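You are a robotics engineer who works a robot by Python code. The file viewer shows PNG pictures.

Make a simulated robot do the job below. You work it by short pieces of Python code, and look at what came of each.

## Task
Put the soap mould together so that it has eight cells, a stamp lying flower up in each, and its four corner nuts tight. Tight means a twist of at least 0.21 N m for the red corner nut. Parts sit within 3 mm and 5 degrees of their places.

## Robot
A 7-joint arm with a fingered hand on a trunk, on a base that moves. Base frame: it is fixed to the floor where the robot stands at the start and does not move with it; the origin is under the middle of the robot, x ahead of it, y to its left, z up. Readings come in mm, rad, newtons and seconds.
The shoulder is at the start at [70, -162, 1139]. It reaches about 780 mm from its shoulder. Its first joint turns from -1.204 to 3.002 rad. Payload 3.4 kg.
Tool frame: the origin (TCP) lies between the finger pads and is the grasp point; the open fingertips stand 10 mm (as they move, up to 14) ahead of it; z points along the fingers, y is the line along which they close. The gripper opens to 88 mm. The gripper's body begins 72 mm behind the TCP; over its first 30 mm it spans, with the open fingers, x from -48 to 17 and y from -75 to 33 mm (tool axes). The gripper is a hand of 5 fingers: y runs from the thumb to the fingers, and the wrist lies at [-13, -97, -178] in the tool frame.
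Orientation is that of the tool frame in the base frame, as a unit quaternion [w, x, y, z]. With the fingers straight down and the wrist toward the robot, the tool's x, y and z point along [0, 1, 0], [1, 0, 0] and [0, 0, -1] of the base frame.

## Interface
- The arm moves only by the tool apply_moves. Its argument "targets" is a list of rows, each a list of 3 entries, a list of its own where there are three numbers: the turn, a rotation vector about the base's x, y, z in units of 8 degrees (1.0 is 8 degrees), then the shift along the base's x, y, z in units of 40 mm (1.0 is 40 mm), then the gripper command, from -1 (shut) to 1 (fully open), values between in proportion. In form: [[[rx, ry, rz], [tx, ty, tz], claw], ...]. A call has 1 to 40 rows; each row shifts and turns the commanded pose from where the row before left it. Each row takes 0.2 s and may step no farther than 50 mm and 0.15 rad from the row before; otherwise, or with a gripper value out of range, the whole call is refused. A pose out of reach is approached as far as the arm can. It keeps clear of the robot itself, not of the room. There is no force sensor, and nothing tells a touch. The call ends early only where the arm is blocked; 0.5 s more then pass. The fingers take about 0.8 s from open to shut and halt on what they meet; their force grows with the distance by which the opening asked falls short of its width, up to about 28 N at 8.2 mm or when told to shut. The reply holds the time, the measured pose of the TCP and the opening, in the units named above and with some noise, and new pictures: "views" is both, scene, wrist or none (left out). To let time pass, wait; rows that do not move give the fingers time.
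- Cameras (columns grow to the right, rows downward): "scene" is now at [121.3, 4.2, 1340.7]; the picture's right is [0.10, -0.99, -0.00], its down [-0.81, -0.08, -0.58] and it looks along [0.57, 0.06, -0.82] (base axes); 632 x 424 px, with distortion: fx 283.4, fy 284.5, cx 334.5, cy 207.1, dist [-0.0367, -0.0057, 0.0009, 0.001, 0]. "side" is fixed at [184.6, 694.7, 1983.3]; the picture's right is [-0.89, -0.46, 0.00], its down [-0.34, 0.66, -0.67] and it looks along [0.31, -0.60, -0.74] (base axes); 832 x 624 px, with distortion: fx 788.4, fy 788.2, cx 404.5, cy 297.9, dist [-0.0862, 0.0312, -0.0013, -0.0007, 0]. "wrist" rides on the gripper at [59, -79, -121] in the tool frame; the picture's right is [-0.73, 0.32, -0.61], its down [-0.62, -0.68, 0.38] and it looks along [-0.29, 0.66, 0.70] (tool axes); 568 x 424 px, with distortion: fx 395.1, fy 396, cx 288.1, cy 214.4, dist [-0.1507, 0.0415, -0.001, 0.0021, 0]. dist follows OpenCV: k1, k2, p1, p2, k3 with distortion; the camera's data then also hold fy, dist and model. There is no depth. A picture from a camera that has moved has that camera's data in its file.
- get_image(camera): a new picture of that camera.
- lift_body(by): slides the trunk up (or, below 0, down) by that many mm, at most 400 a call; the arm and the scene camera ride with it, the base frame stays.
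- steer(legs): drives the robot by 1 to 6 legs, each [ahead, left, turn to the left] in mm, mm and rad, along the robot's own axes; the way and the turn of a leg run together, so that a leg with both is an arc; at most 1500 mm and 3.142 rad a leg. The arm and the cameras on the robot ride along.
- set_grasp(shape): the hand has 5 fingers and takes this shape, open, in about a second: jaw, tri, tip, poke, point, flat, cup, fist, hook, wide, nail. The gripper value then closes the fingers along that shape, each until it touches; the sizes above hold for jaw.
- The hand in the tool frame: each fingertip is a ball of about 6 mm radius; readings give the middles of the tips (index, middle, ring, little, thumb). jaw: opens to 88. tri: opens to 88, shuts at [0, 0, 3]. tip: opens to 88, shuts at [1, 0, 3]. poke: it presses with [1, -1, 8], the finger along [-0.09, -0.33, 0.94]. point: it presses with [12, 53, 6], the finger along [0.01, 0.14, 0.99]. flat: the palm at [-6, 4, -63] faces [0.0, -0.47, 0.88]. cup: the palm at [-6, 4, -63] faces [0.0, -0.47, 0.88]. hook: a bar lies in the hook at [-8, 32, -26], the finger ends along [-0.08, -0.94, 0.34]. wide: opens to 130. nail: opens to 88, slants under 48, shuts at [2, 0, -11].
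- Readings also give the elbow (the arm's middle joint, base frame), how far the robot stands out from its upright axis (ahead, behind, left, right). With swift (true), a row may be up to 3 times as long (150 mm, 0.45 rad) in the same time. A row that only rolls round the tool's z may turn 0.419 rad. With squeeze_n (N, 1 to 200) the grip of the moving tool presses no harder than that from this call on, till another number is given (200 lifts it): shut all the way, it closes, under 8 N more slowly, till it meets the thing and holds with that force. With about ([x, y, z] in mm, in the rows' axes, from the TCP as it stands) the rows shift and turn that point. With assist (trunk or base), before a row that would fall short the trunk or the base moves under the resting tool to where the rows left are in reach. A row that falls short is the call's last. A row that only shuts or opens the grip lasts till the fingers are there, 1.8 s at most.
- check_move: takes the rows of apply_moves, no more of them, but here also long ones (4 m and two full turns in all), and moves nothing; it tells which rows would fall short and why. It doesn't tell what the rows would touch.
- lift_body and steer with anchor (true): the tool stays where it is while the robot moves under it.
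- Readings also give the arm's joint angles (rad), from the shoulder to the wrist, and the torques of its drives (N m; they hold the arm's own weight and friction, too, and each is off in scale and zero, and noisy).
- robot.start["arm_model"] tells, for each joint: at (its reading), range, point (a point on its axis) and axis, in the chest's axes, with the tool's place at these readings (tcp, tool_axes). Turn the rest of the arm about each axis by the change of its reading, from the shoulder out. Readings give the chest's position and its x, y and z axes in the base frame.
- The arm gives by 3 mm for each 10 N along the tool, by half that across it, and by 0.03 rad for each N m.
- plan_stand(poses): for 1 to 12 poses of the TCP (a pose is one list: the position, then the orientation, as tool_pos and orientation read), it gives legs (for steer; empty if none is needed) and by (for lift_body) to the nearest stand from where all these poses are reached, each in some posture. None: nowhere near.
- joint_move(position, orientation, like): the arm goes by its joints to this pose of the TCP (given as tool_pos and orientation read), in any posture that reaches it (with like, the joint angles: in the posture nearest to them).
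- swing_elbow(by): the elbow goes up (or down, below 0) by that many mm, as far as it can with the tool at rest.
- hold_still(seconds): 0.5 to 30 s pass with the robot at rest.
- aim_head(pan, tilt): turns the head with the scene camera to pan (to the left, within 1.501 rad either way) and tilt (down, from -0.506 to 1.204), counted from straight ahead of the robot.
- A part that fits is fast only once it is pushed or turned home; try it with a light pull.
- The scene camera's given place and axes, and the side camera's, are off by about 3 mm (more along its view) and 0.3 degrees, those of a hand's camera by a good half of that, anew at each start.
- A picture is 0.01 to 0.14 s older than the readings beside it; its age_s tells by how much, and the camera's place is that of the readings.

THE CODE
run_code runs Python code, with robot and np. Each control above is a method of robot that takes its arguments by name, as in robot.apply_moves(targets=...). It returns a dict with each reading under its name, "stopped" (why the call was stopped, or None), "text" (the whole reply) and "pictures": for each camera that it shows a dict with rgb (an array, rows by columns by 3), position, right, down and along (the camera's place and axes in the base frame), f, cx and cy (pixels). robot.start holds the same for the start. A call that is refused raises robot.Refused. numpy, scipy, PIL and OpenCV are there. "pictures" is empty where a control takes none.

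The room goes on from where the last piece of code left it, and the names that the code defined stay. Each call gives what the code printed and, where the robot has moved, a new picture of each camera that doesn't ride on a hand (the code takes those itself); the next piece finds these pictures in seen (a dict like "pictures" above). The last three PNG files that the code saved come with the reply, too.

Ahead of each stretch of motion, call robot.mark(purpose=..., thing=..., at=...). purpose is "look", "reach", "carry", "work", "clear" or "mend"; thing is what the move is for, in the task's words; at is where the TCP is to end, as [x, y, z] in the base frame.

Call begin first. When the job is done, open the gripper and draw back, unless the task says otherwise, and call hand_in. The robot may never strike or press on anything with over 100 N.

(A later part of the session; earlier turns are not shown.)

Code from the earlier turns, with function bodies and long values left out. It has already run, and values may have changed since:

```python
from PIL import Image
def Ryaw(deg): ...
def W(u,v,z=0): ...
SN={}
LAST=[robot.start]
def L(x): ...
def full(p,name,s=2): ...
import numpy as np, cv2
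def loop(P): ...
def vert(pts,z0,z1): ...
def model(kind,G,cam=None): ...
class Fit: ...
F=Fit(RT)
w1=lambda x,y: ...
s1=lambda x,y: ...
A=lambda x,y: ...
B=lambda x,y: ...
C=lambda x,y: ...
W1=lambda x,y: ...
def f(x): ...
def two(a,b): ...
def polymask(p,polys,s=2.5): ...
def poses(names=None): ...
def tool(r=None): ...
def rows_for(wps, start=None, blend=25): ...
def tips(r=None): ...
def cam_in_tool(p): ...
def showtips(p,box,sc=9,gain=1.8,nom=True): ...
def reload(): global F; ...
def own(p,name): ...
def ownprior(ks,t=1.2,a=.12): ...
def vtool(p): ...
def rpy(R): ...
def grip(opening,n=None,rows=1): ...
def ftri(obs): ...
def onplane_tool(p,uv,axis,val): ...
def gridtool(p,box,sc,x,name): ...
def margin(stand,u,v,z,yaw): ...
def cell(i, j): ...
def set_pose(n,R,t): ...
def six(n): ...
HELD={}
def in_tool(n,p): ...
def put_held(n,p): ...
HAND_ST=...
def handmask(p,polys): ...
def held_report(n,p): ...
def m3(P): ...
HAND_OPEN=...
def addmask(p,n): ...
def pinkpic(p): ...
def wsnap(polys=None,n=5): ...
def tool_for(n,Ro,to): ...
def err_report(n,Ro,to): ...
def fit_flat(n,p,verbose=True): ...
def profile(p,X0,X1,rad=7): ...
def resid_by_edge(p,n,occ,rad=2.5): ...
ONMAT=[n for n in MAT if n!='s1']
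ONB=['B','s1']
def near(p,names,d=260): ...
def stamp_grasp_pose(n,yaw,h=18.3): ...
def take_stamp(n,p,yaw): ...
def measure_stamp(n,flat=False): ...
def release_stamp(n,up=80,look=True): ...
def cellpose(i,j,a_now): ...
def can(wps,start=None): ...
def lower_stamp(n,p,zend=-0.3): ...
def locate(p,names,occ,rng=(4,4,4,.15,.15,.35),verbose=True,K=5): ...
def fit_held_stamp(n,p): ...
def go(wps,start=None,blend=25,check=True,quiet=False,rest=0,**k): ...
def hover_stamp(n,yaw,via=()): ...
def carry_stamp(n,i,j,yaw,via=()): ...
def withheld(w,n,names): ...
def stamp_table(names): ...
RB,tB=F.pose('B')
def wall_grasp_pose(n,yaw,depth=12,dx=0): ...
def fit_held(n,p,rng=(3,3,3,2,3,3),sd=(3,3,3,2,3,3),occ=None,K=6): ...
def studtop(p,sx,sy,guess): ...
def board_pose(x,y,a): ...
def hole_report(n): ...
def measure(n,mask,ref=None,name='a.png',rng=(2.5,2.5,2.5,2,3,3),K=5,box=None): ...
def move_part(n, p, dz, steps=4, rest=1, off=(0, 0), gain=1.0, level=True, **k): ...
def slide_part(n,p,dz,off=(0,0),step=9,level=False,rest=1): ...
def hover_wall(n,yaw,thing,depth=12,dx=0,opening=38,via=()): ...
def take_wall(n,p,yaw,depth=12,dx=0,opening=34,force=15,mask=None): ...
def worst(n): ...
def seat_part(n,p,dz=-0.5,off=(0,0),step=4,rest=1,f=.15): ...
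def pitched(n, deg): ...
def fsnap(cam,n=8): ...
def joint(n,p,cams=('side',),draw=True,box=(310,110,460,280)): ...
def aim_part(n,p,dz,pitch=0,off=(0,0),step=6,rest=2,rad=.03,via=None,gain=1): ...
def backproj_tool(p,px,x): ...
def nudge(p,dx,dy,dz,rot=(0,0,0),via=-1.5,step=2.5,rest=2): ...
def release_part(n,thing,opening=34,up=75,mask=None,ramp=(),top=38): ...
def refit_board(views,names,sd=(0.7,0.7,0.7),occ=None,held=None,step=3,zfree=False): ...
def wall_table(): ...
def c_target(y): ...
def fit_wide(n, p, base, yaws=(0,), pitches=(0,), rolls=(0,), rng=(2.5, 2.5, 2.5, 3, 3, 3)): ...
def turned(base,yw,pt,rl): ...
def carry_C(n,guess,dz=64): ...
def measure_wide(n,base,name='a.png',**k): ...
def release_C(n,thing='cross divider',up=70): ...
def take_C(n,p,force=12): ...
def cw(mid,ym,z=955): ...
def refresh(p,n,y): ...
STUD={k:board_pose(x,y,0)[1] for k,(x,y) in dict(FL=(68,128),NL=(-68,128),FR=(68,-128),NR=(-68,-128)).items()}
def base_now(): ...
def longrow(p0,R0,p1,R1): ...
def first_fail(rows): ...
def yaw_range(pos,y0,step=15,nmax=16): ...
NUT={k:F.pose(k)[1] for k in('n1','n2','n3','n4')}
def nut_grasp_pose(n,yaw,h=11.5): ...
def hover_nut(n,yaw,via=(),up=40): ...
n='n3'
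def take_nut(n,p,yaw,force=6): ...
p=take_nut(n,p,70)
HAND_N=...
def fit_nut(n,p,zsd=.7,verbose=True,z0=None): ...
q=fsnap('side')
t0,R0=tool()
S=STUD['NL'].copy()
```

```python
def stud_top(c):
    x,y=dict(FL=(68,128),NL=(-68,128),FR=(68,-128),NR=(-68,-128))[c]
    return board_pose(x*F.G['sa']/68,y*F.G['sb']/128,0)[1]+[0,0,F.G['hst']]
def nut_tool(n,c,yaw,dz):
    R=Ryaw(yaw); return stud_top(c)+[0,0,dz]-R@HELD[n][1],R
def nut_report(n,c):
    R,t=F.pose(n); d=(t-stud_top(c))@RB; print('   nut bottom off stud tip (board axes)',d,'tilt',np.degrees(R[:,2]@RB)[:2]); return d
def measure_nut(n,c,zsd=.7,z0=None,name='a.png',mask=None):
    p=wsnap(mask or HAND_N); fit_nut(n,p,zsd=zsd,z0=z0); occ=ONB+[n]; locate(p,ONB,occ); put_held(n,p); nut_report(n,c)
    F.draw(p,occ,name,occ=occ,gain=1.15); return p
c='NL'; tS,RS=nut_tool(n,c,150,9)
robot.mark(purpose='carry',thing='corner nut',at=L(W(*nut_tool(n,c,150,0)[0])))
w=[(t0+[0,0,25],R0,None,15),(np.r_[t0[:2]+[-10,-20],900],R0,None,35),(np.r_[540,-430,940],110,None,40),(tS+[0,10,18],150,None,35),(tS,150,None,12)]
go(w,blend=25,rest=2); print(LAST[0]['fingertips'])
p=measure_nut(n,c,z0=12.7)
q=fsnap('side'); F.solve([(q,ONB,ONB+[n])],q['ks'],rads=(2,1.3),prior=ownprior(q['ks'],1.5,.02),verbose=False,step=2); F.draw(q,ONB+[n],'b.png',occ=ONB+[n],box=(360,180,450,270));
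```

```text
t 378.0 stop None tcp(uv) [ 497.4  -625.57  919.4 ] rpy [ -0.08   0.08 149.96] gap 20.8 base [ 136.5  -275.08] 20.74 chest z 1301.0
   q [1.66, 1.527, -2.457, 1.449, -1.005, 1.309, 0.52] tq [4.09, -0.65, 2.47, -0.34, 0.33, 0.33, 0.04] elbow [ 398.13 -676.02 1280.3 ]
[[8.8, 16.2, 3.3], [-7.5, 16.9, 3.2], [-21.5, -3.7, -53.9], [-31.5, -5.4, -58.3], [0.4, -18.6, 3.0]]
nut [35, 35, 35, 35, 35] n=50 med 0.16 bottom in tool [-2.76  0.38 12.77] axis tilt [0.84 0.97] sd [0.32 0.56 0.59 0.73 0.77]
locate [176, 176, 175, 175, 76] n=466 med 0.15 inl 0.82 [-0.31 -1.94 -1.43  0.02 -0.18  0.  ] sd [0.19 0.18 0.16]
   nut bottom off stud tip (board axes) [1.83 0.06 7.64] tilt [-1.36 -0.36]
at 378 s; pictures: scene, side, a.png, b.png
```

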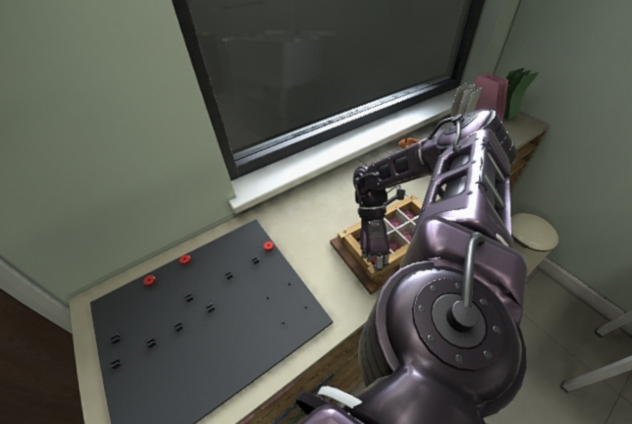

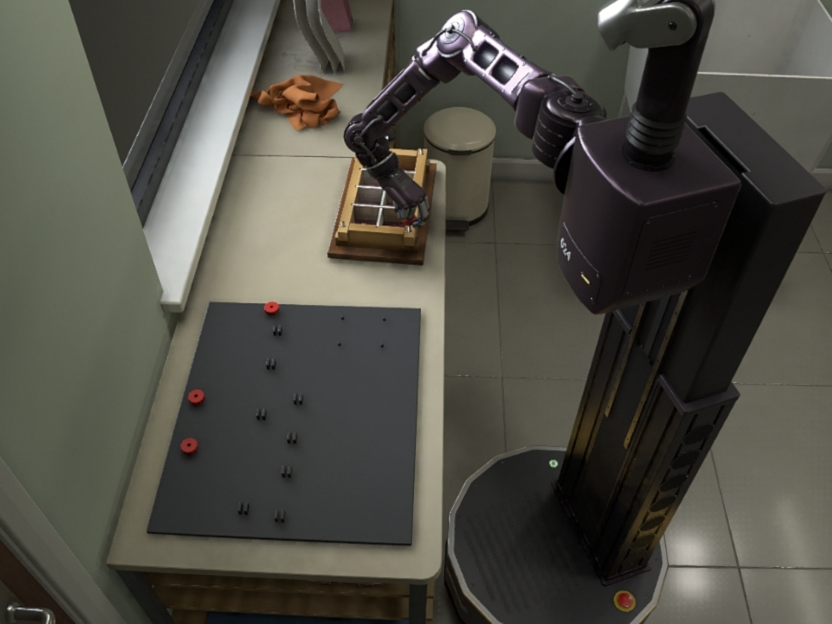

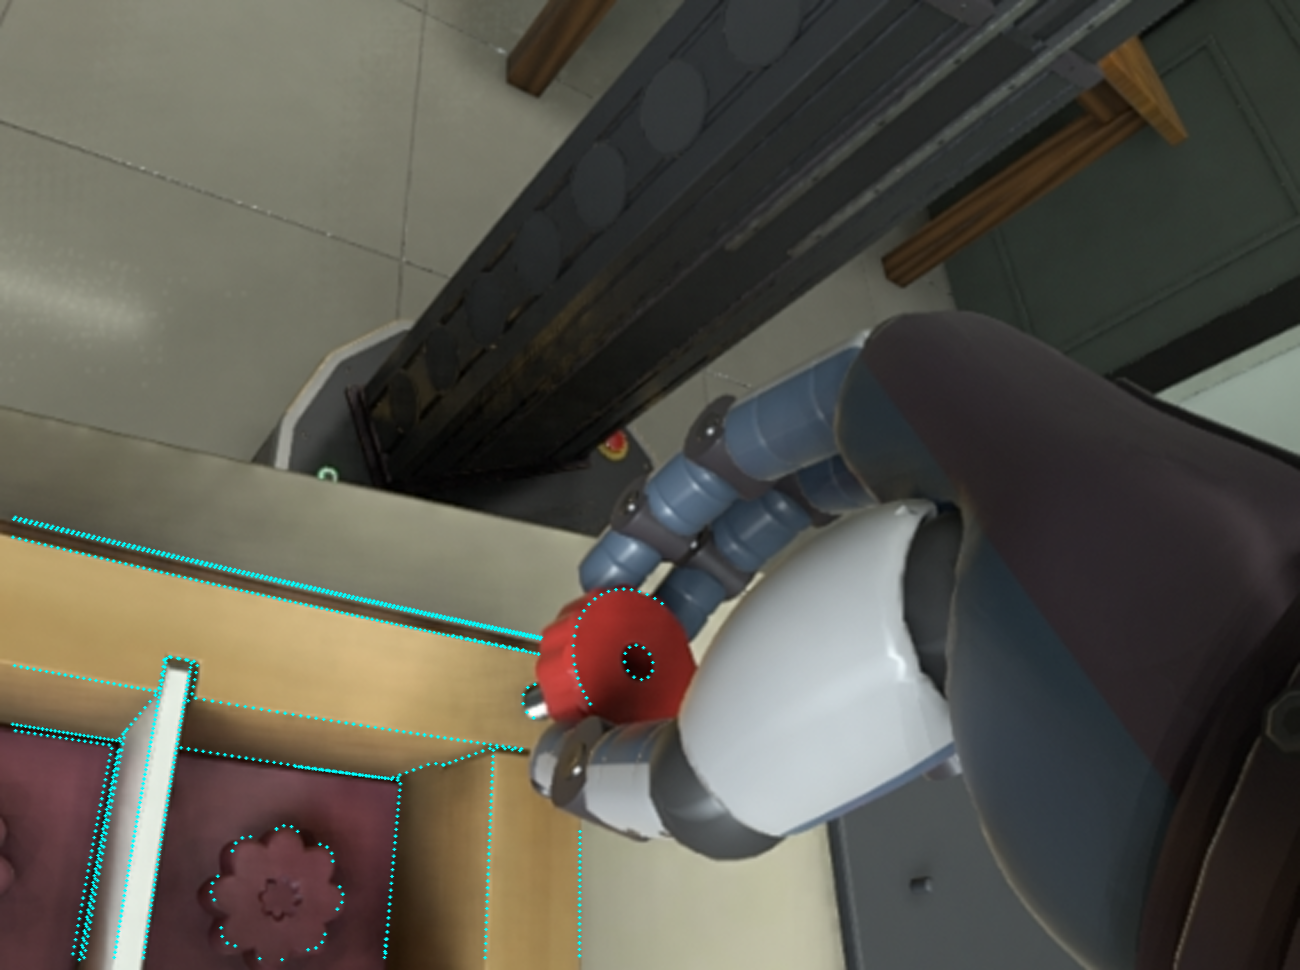

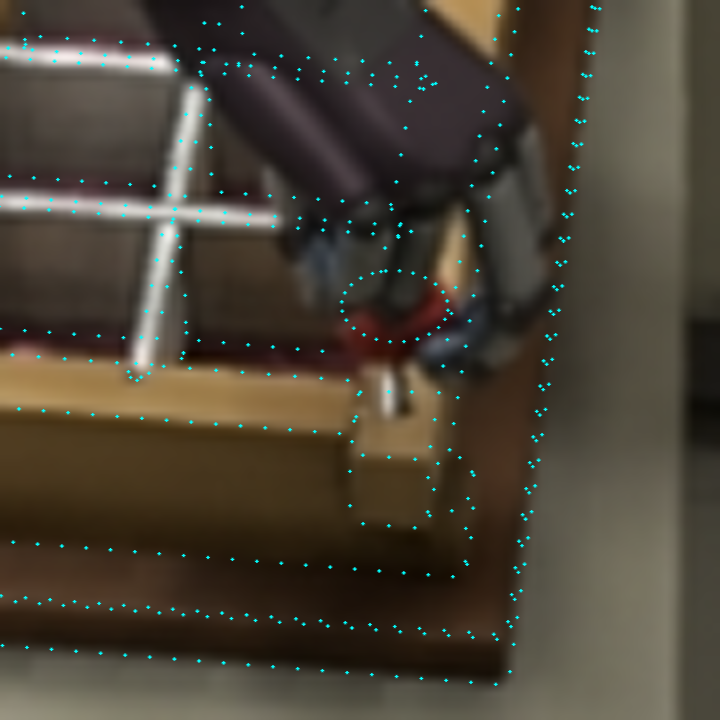

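```python
nudge(p,-1.5,0,-6,via=-3,step=2.5)
p=measure_nut(n,c,z0=12.7)
k,why=first_fail([[[0,0,-1],[0,0,0],-1.]]*36); print(k,why)
```

```text
t 379.3 stop None tcp(uv) [ 497.8 -625.2  914.5] rpy [ -0.08   0.08 149.96] gap 22.6 base [ 136.5  -275.08] 20.74 chest z 1301.0
   q [1.635, 1.506, -2.468, 1.435, -0.979, 1.281, 0.501] tq [4.01, -0.67, 2.68, -0.53, 0.24, 0.37, 0.05] elbow [ 404.71 -672.81 1280.2 ]
nut [36, 36, 36, 36, 36] n=51 med 0.18 bottom in tool [-2.59  0.66 12.73] axis tilt [0.42 1.54] sd [0.31 0.56 0.59 0.71 0.74]
locate [189, 189, 189, 189, 183] n=455 med 0.15 inl 0.87 [-0.09 -0.29  0.05  0.06 -0.12 -0.07] sd [0.18 0.17 0.15]
   nut bottom off stud tip (board axes) [1.43 0.59 1.43] tilt [-1.73  0.26]
30 (row 30: joint 6 at its end (1 is at the shoulder); short by
at 379 s; pictures: scene, side, a.png
```

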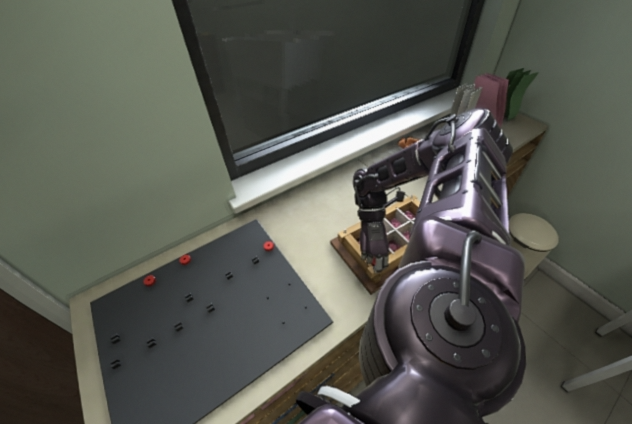

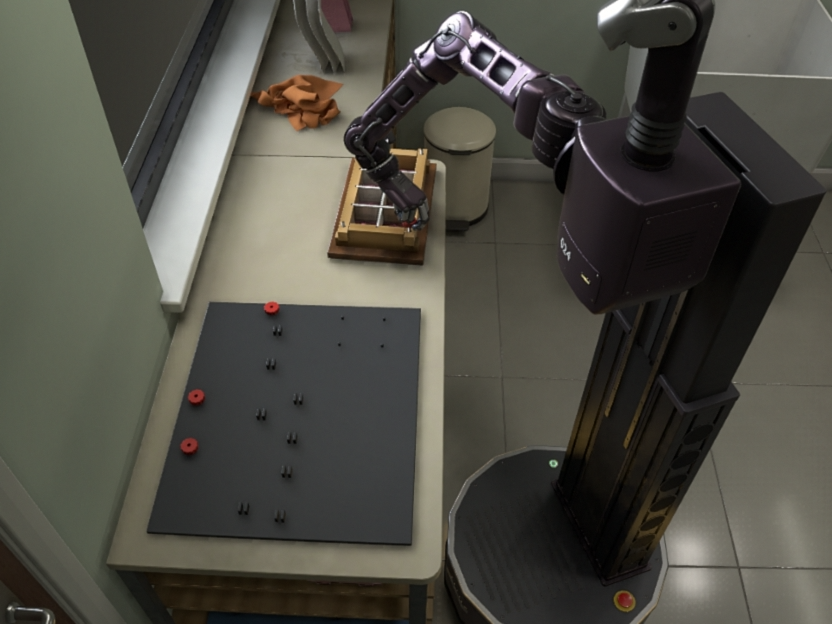

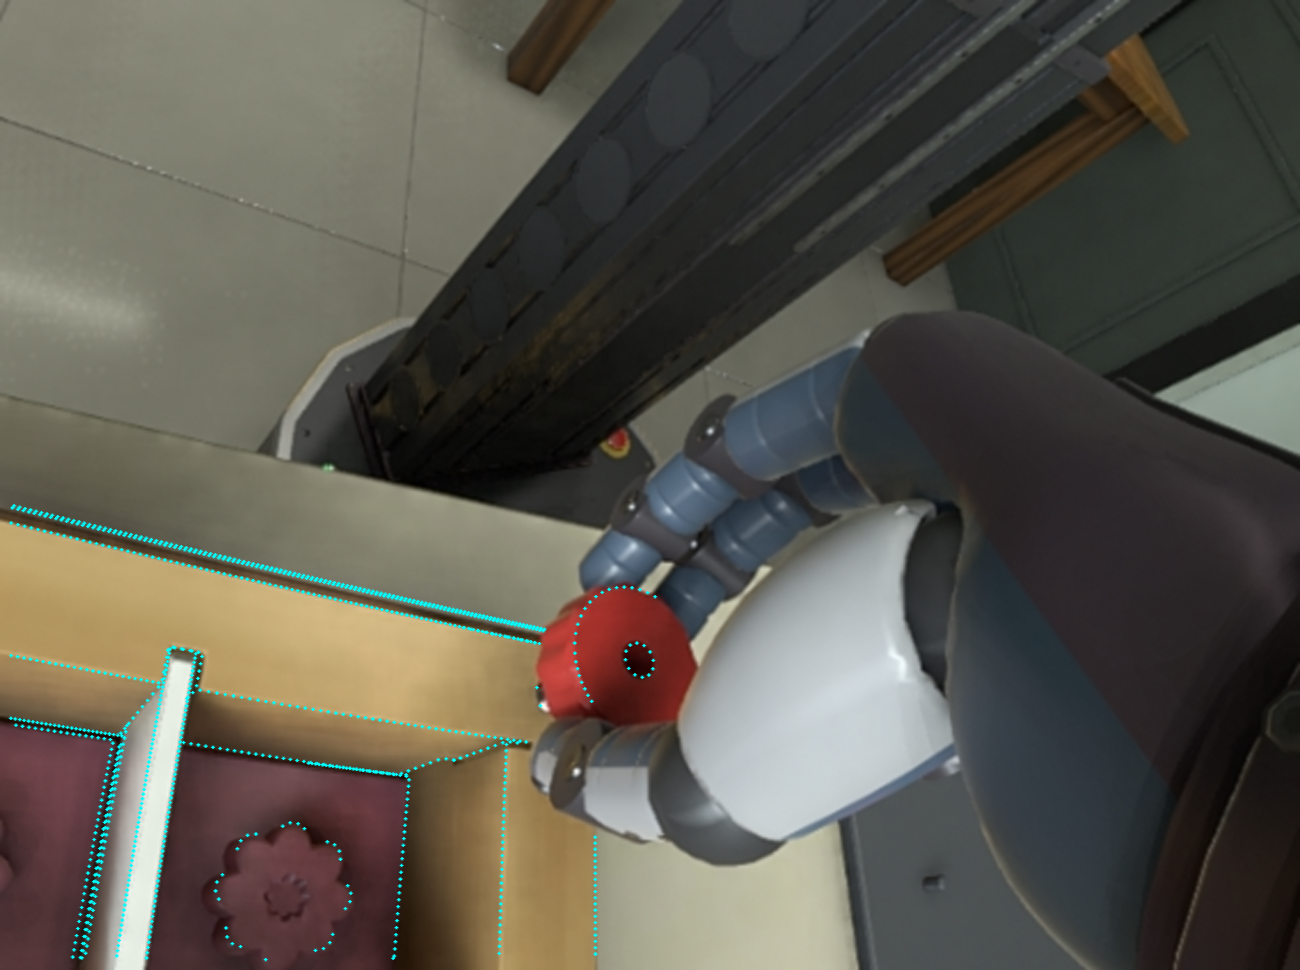

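```python
nudge(p,-1.3,-0.55,-4.2,via=0,step=1.5)
p=measure_nut(n,c,zsd=1.5,z0=12.7)
```

```text
t 381.4 stop None tcp(uv) [ 494.29 -626.1   909.  ] rpy [ -0.08   0.08 149.96] gap 21.1 base [ 136.5  -275.08] 20.74 chest z 1298.0
   q [1.599, 1.511, -2.438, 1.435, -0.981, 1.278, 0.494] tq [3.5, -0.18, 2.24, -0.37, 0.21, 0.15, 0.03] elbow [ 401.88 -672.26 1278.4 ]
nut [33, 33, 33, 32, 27] n=52 med 0.17 bottom in tool [-2.    0.5  12.59] axis tilt [1.68 1.52] sd [0.48 0.75 0.9  0.81 0.97]
locate [186, 185, 185, 185, 181] n=450 med 0.15 inl 0.86 [-0.25 -0.93 -0.22 -0.01 -0.16 -0.15] sd [0.17 0.15 0.14]
   nut bottom off stud tip (board axes) [-1.42 -1.83 -2.14] tilt [-2.25 -0.91]
at 381 s; pictures: scene, side, a.png
```

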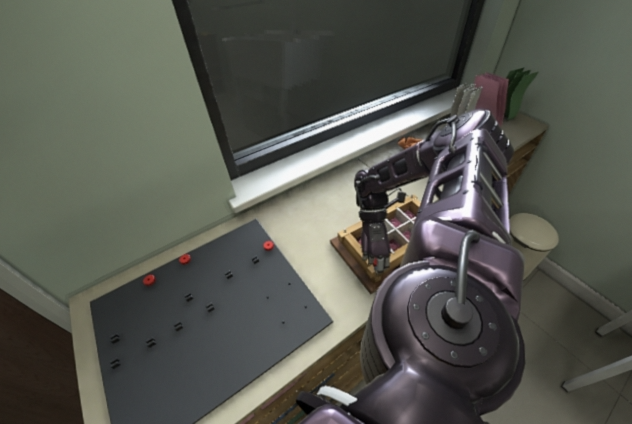

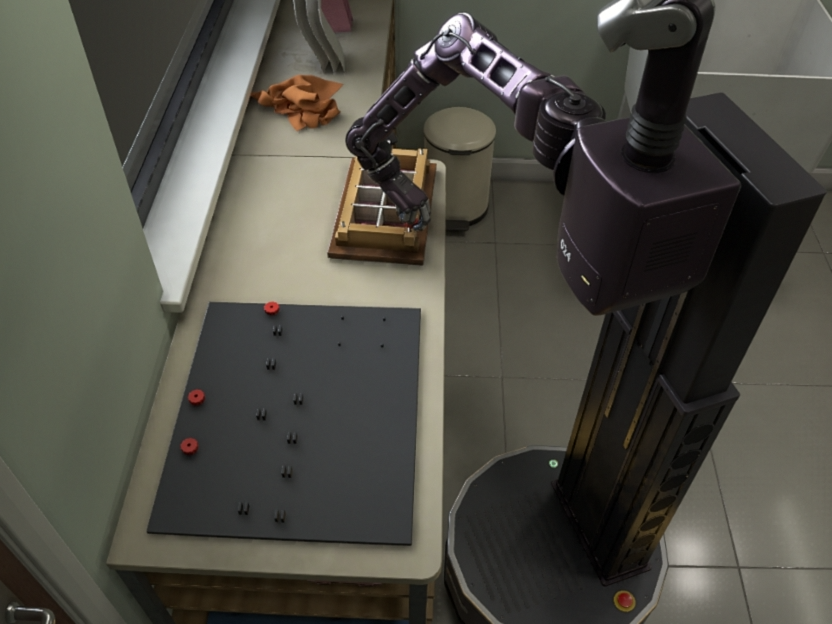

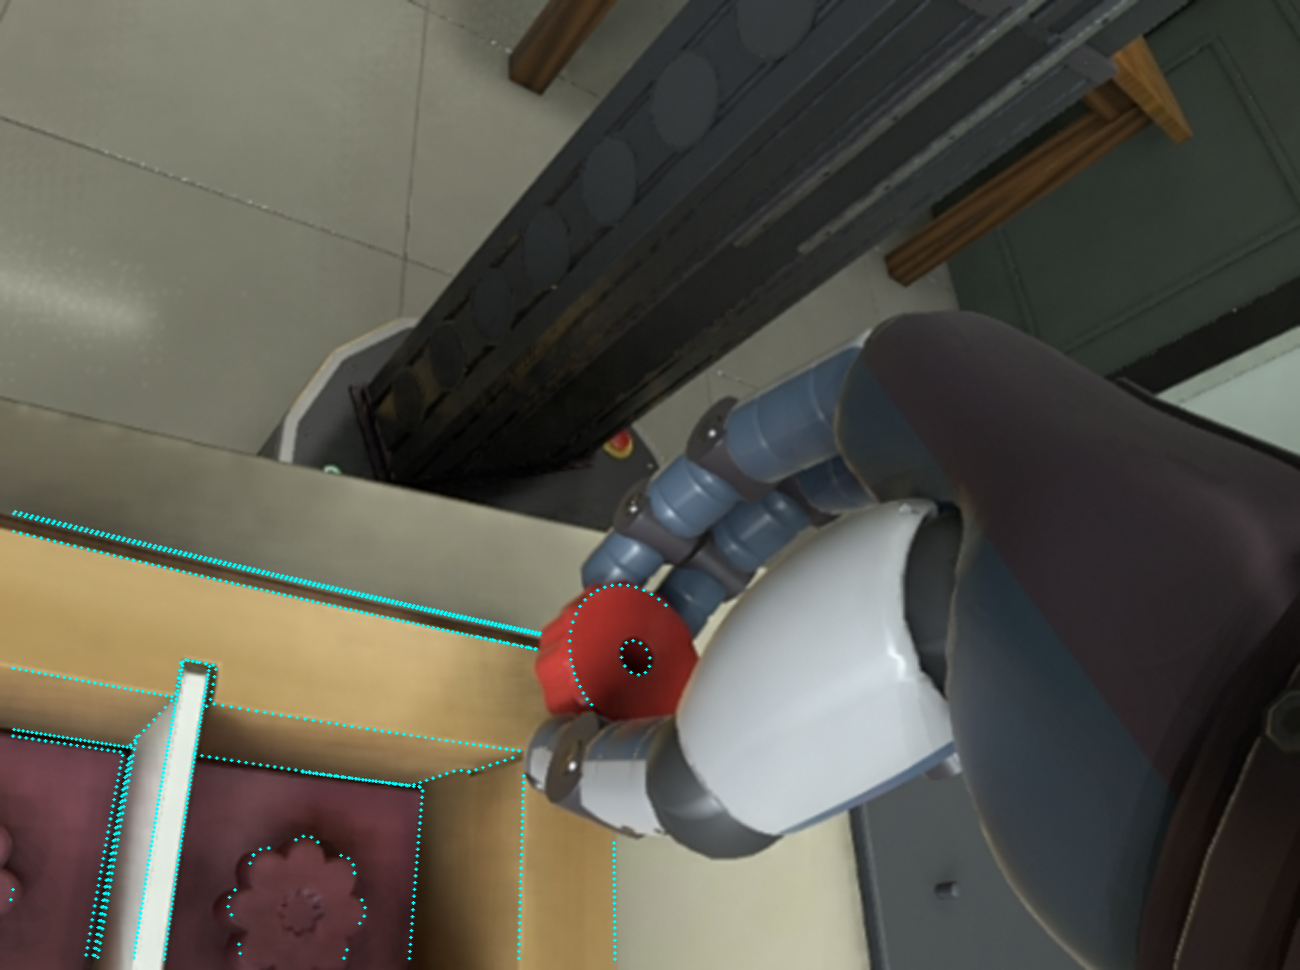

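```python
def nut_lines(n):
    R,t=F.pose(n); a=np.linspace(0,2*np.pi,40,endpoint=False); P=[]
    for z,r in((0,14.3),(F.G['hn'],13.4)): P+=list(np.c_[r*np.cos(a),r*np.sin(a),z+0*a])
    return np.array(P)@R.T+t
def look_nut(q,n,c,name,half=22,sc=22,gain=1.5):
    u=F.proj(q,stud_top(c)[None])[0]; box=(int(u[0]-half),int(u[1]-half),int(u[0]+half),int(u[1]+half))
    im=np.clip(255*(q['img']/255)**(1/gain),0,255).astype(np.uint8)[box[1]:box[3],box[0]:box[2]]; im=np.ascontiguousarray(cv2.resize(im,None,fx=sc,fy=sc,interpolation=cv2.INTER_CUBIC))
    f=lambda x:tuple((((np.array(x)-box[:2]+.5)*sc-.5)).round().astype(int).tolist())
    for x in F.proj(q,nut_lines(n)): cv2.circle(im,f(x),2,(0,255,255),-1)
    for z in(0,-4,-8,-12.4): cv2.circle(im,f(F.proj(q,(stud_top(c)+[0,0,z])[None])[0]),3,(0,255,0),-1)
    cv2.imwrite(name,im[...,::-1])
def fixed(cam,n=12,held=None):
    q=fsnap(cam,n); F.solve([(q,ONB,ONB+([held] if held else []))],q['ks'],rads=(3,2,1.3),prior=ownprior(q['ks'],1.5 if cam=='side' else 2.5,.02 if cam=='side' else .05),verbose=True,step=2); print(np.array([F.G[k] for k in q['ks']])); return q
q=fixed('side',held=n); look_nut(q,n,c,'a.png')
qc=fixed('scene',held=n); look_nut(qc,n,c,'b.png')
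look_nut(p,n,c,'c.png',half=60,sc=8,gain=1.2)
```

```text
side 835 med|r| 0.29 inl 0.83
[-0.12  0.25 -0.72  0.   -0.01 -0.  ]
   scene 574 med|r| 0.32 inl 0.69
[-0.18  0.23 -0.24 -0.    0.01  0.  ]
at 381 s; pictures: a.png, b.png, c.png
```

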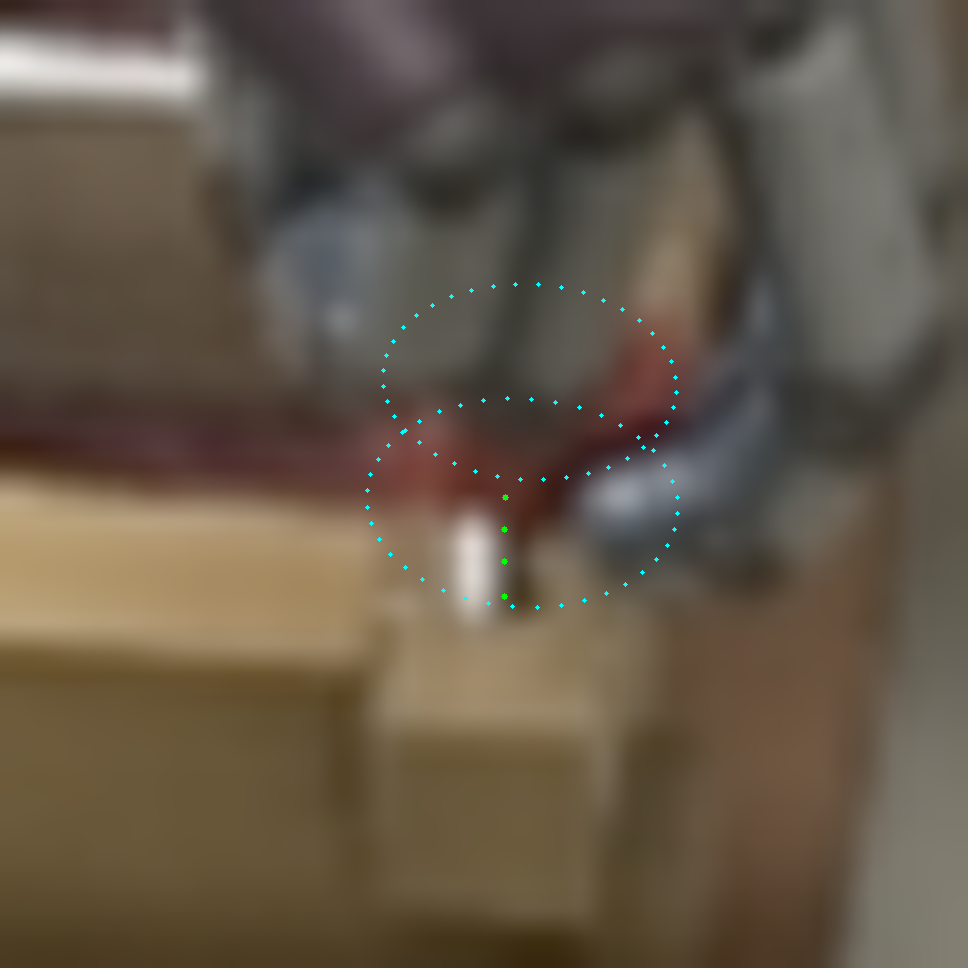

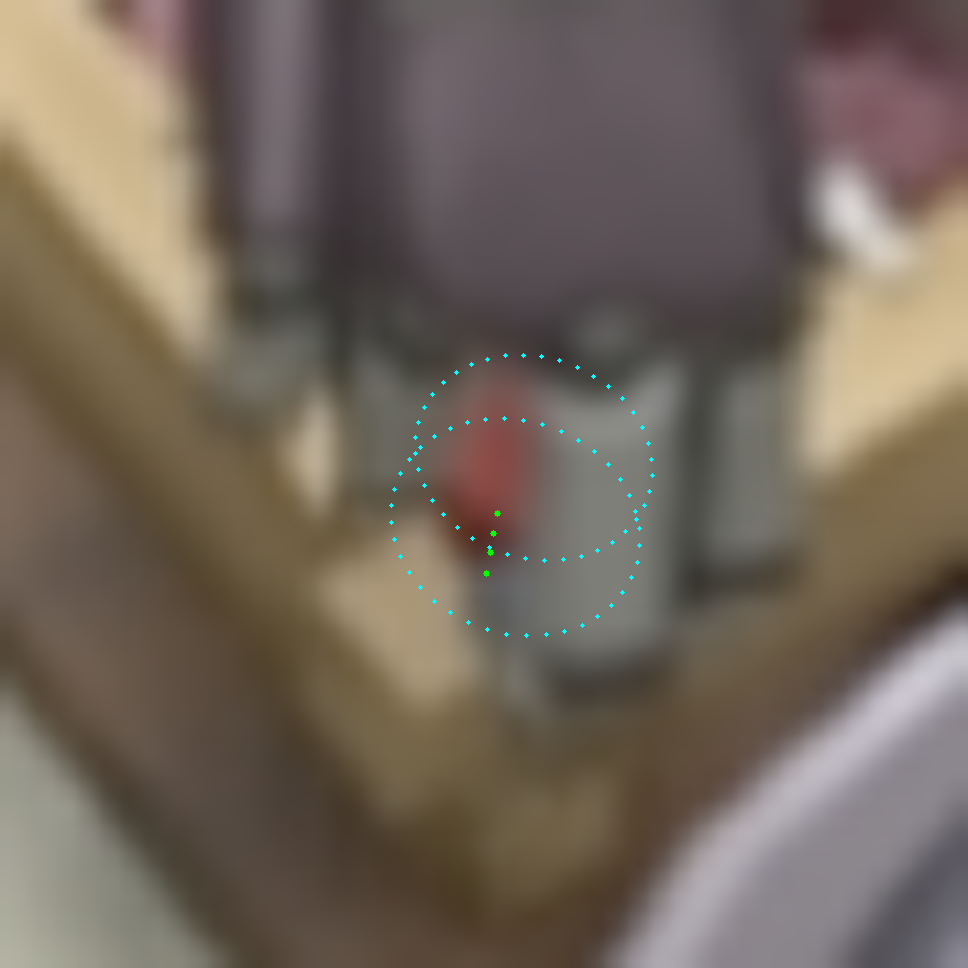

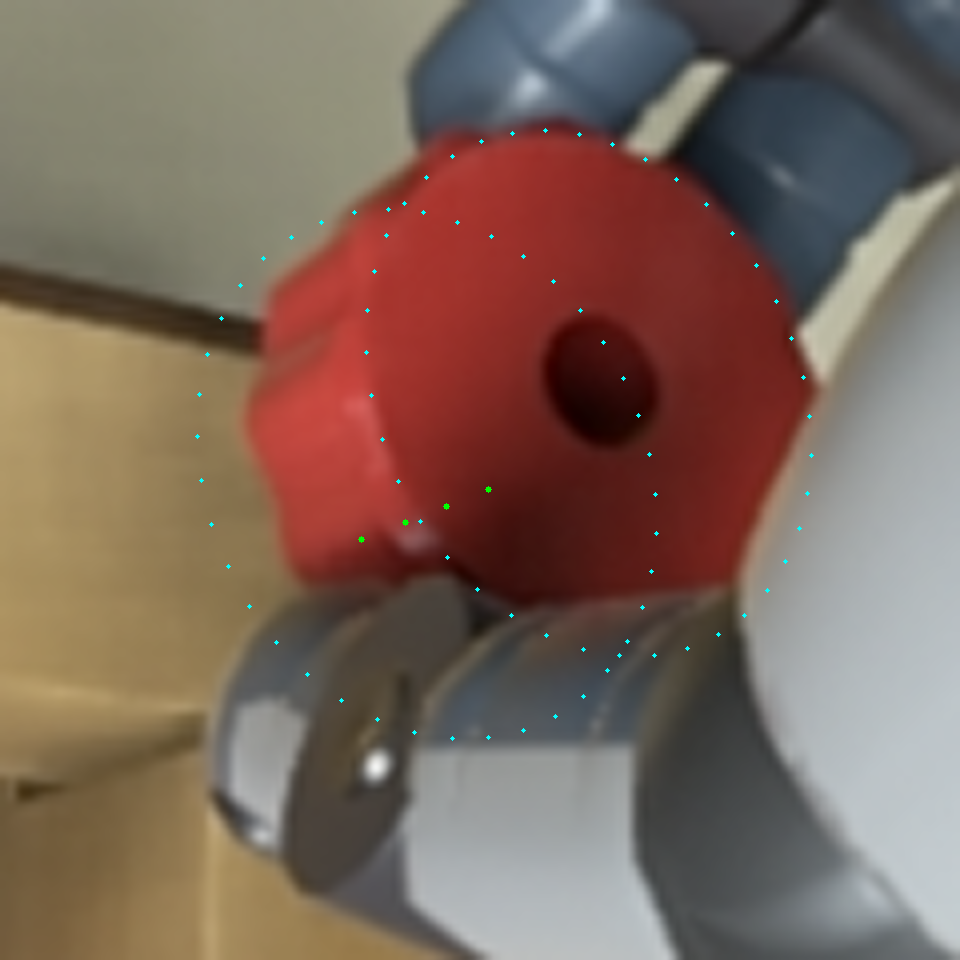

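```python
NUT0={k:np.array([*NUT[k][:2],F.G['zm']]) for k in NUT}
cands=[]
for k,s in SN.items():
    if s['cam']!='wrist' or s['state']['time']>371: continue
    Rc,oc=F.cam(s)
    for nn,X in NUT0.items():
        Y=(X+[0,0,7]-oc)@Rc.T
        if Y[2]<50 or abs(Y[0]/Y[2])>.8 or abs(Y[1]/Y[2])>.6: continue
        u=F.proj(s,(X+[0,0,7])[None])[0]
        if not(20<u[0]<548 and 20<u[1]<404): continue
        im=s['img'][int(u[1])-3:int(u[1])+4,int(u[0])-3:int(u[0])+4].reshape(-1,3).mean(0)
        if im[0]<1.6*im[1]: continue
        d=X-oc; cands.append((np.degrees(np.arctan2(-d[2],np.linalg.norm(d[:2]))),np.linalg.norm(d),k,nn,u))
cands.sort(key=lambda x:x[0]); print([(round(a),round(b),k,nn) for a,b,k,nn,u in cands])
sel=[x for x in cands if x[1]<520][:12]; tiles=[]
for a,d,k,nn,u in sel:
    h=int(395*24/d*1.2); im=SN[k]['img'][max(0,int(u[1])-h):int(u[1])+h,max(0,int(u[0])-h):int(u[0])+h]; im=cv2.resize(np.clip(255*(im/255)**(1/1.5),0,255).astype(np.uint8),(320,320),interpolation=cv2.INTER_CUBIC)
    cv2.putText(im,'%s %s el%d d%d'%(k,nn,a,d),(5,20),0,.6,(255,255,0),1); tiles.append(im)
while len(tiles)<12: tiles.append(np.zeros((320,320,3),np.uint8))
Image.fromarray(np.vstack([np.hstack(tiles[i:i+4]) for i in(0,4,8)])).save('a.png')
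```

```text
[(16, 847, 'w64', 'n3'), (16, 608, 'w71', 'n4'), (17, 608, 'w70', 'n4'), (21, 623, 'w68', 'n4'), (21, 623, 'w67', 'n4'), (21, 625, 'w66', 'n4'), (22, 622, 'w69', 'n4'), (22, 629, 'w63', 'n4'), (22, 629, 'w62', 'n4'), (23, 629, 'w61', 'n4'), (30, 309, 'w128', 'n2'), (31, 391, 'w59', 'n1'), (34, 286, 'w90', 'n2'), (37, 331, 'w127', 'n2'), (37, 300, 'w89', 'n2'), (39, 319, 'w127', 'n1'), (40, 308, 'w24', 'n3'), (40, 220, 'wrist3', 'n1'), (40, 219, 'wrist4', 'n1'), (42, 310, 'w88', 'n2'), (42, 295, 'w118', 'n2'), (45, 223, 'w74', 'n1'), (47, 538, 'wrist1', 'n2'), (49, 265, 'w45', 'n3'), (50, 209, 'w60', 'n3'), (50, 207, 'w74', 'n2'), (54, 245, 'w16', 'n4'), (54, 347, 'wrist5', 'n1'), (56, 240, 'w59', 'n3'), (56, 240, 'w73', 'n2'), (61, 201, 'w145', 'n3'), (65, 433, 'wrist1', 'n3'), (75, 160, 'w128', 'n3'), (79, 203, 'w127', 'n3')]
at 381 s; pictures: a.png
```

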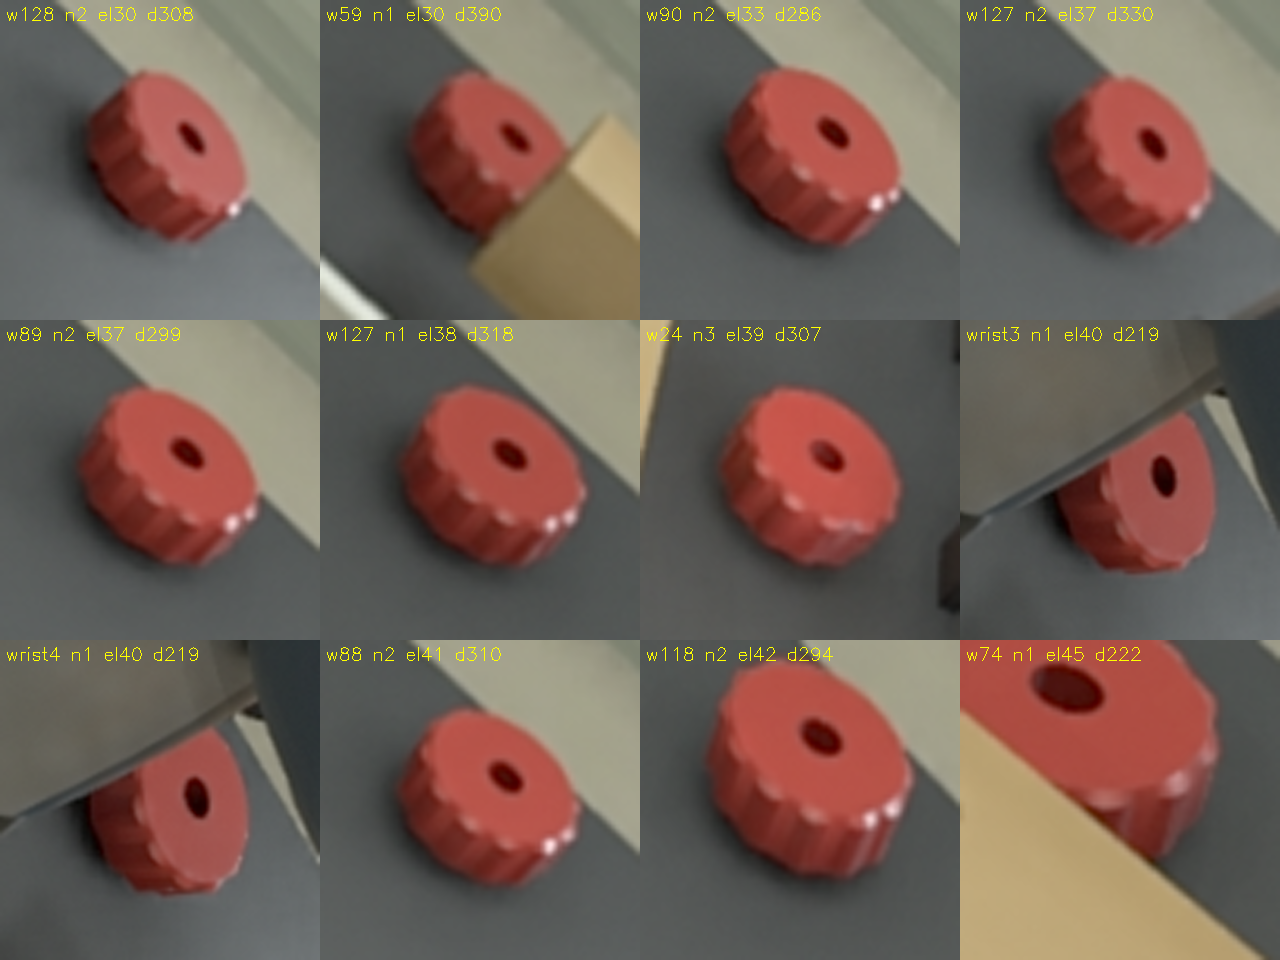

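```python
sel=[x for x in cands if x[2] in('w71','w70','w68','w67','w128','w90') and x[0]<35]; tiles=[]
for a,d,k,nn,u in sel[:6]:
    h=int(395*22/d*1.2); im=SN[k]['img'][max(0,int(u[1])-h):int(u[1])+h,max(0,int(u[0])-h):int(u[0])+h]; im=cv2.resize(np.clip(255*(im/255)**(1/2.0),0,255).astype(np.uint8),(430,430),interpolation=cv2.INTER_CUBIC)
    cv2.putText(im,'%s %s el%d d%d'%(k,nn,a,d),(5,20),0,.6,(255,255,0),1); tiles.append(im)
Image.fromarray(np.vstack([np.hstack(tiles[i:i+3]) for i in(0,3)])).save('a.png')
```

```text
at 381 s; pictures: a.png
```

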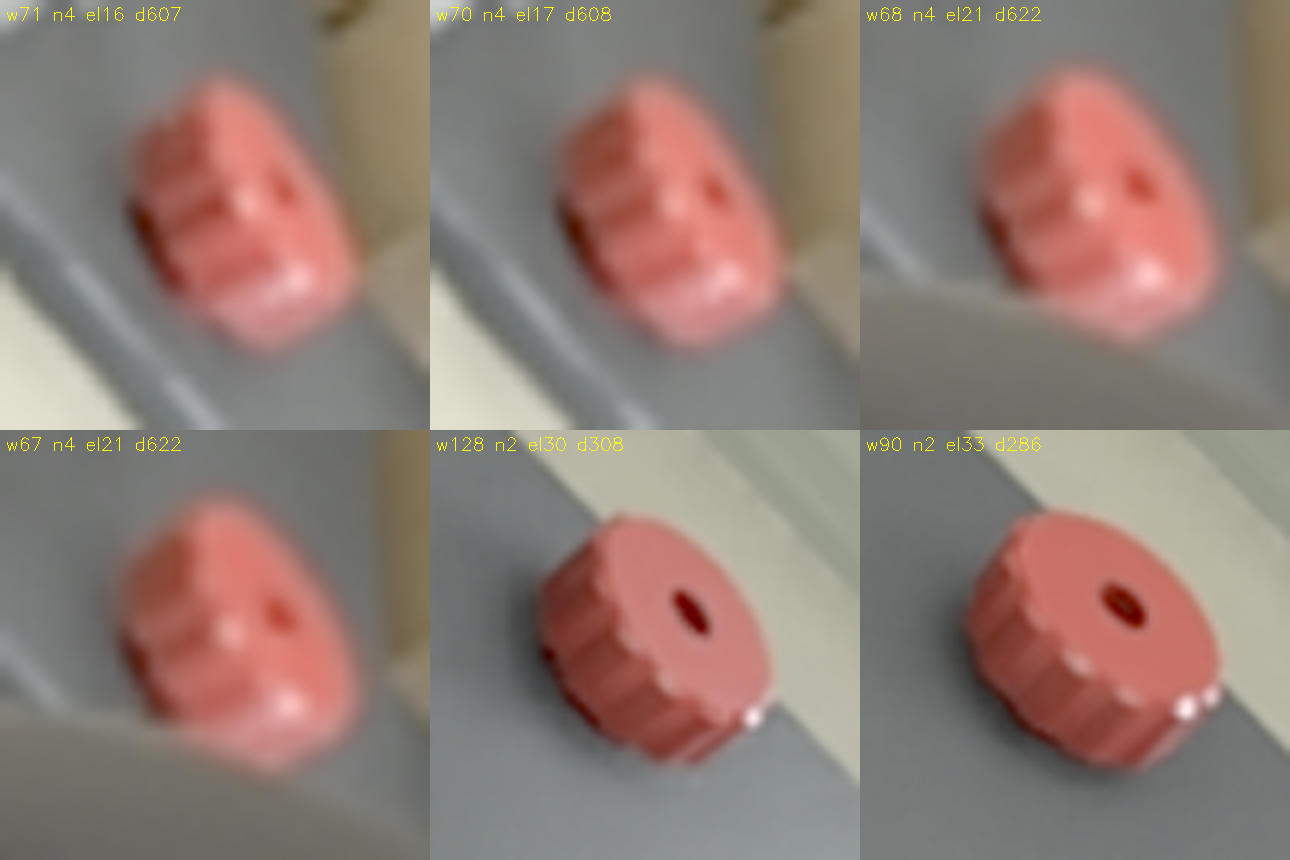

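```python
fit_nut(n,p,zsd=.1,z0=10.7); put_held(n,p); d=nut_report(n,c); tq0=np.array(LAST[0]['joint torques']); tv0=vtool(p)[0]
t0,R0=vtool(p); dd=RB@np.array([0.9,3.1,0])
go([(t0+dd,R0,None,1.0),(t0+dd+[0,0,-1.5],R0,None,1.0)],start=(t0,R0),blend=.3,rest=2)
p=measure_nut(n,c,zsd=.5,z0=10.7); print('tool moved',(vtool(p)[0]-tv0)@RB, 'dtq',np.array(LAST[0]['joint torques'])-tq0)
q=fixed('side',held=n); look_nut(q,n,c,'b.png')
```

```text
nut [33, 33, 33, 33, 33] n=50 med 0.19 bottom in tool [-1.94 -0.61 10.7 ] axis tilt [3.63 1.86] sd [0.17 0.3  0.1  0.69 0.84]
   nut bottom off stud tip (board axes) [-0.46 -2.37 -0.25] tilt [-3.41 -2.52]
t 383.3 stop None tcp(uv) [ 496.35 -624.75  907.  ] rpy [ -0.08   0.08 149.96] gap 21.5 base [ 136.5  -275.08] 20.74 chest z 1296.9
   q [1.543, 1.51, -2.375, 1.442, -0.99, 1.278, 0.51] tq [3.86, -0.08, 2.49, 0.19, 0.56, 0.55, 0.06] elbow [ 403.09 -672.27 1275.5 ]
nut [35, 35, 35, 35, 18] n=52 med 0.18 bottom in tool [-2.32 -1.41 10.86] axis tilt [0.1  2.74] sd [0.27 0.44 0.46 0.66 0.74]
locate [179, 179, 179, 179, 129] n=457 med 0.17 inl 0.86 [ 0.59  0.38  1.05  0.04 -0.16 -0.18] sd [0.17 0.15 0.14]
   nut bottom off stud tip (board axes) [ 1.62  0.72 -3.04] tilt [-2.63  1.05]
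tool moved [ 1.18  3.1  -2.64] dtq [0.36 0.1  0.25 0.56 0.35 0.4  0.03]
   side 842 med|r| 0.30 inl 0.80
[-0.04  0.22 -0.77  0.   -0.01 -0.  ]
at 383 s; pictures: scene, side, a.png, b.png
```

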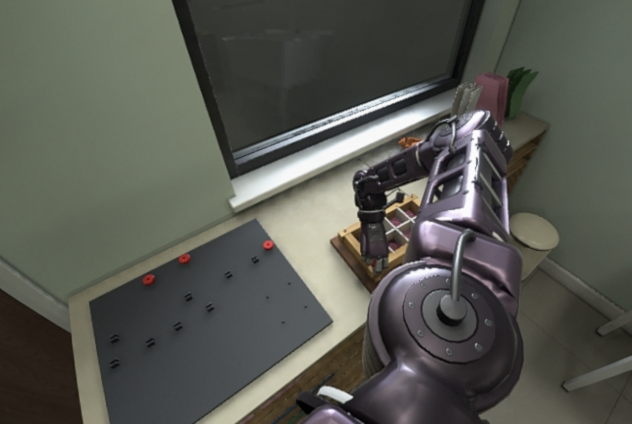

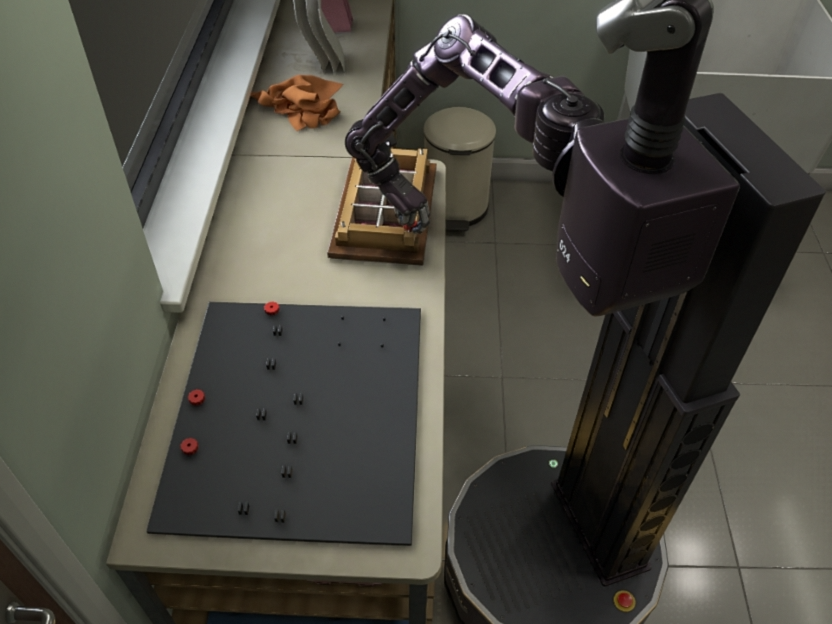

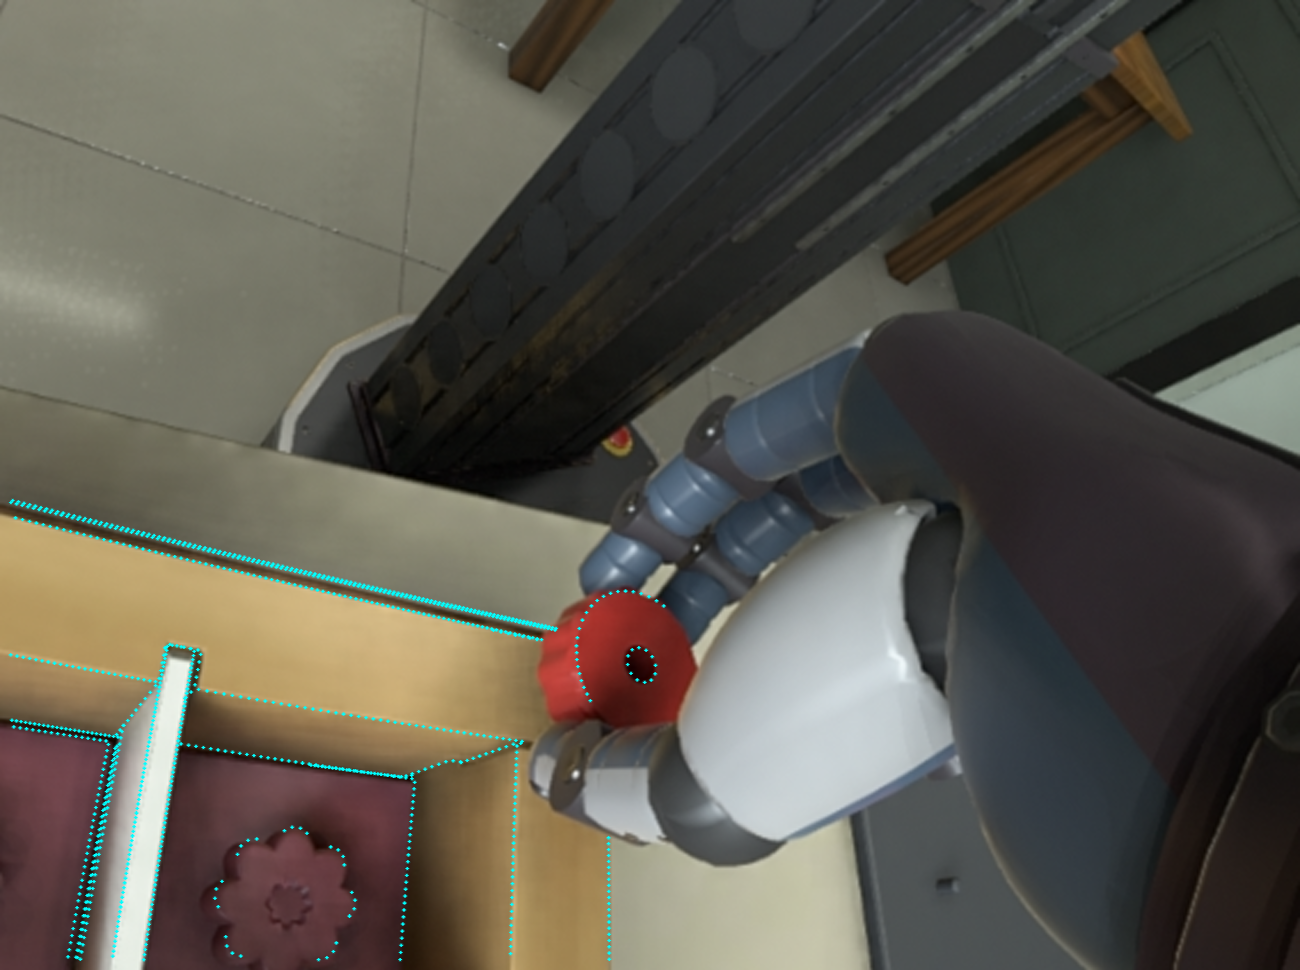

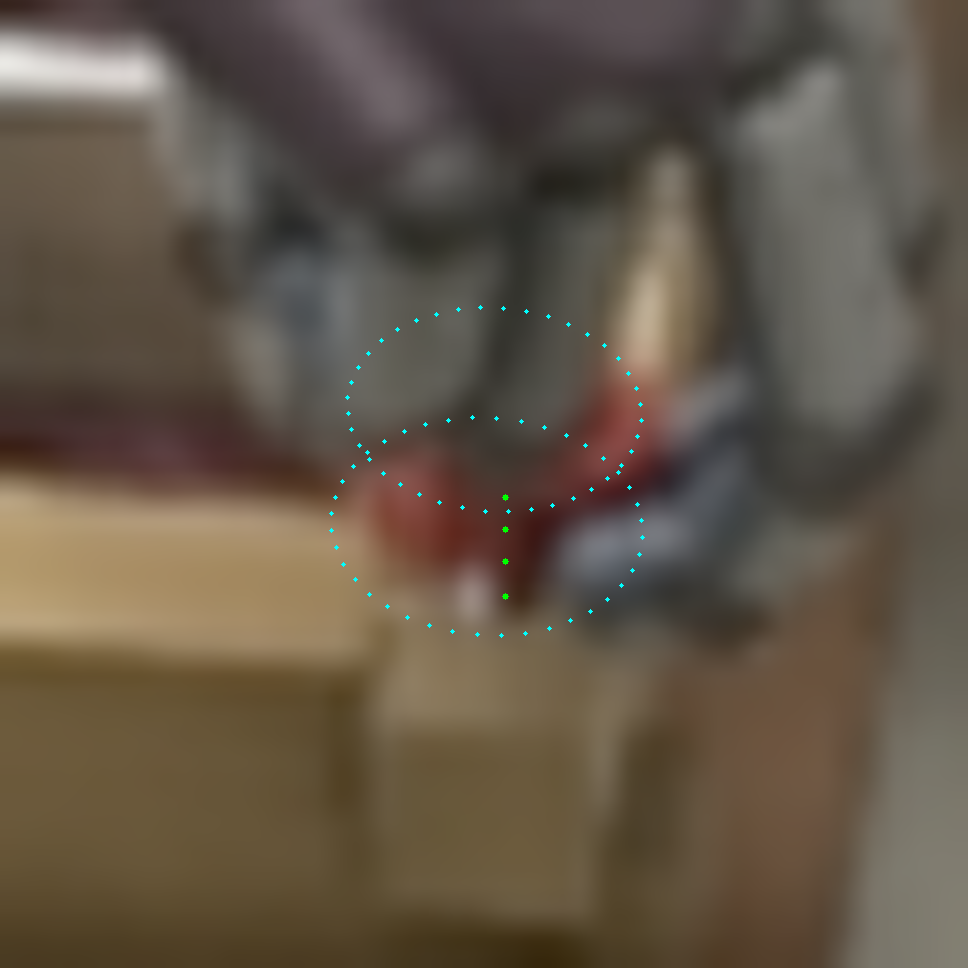

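```python
import inspect
p=measure_nut(n,c,.5,10.7); full(p,'b.png',2.29); look_nut(p,n,c,'c.png',half=45,sc=10)
print(vtool(p)[0], tool()[0], stud_top(c))
```

```text
nut [37, 37, 37, 37, 37] n=51 med 0.16 bottom in tool [-2.04 -1.47 10.82] axis tilt [-0.71  2.63] sd [0.26 0.44 0.46 0.66 0.7 ]
locate [178, 178, 178, 178, 121] n=451 med 0.17 inl 0.86 [ 0.59  0.35  1.03  0.05 -0.16 -0.18] sd [0.17 0.15 0.14]
   nut bottom off stud tip (board axes) [ 1.53  0.44 -3.01] tilt [-2.17  1.73]
[ 496.01 -624.65  906.83] [ 496.35 -624.75  907.  ] [ 496.77 -623.94  899.02]
at 383 s; pictures: a.png, b.png, c.png
```

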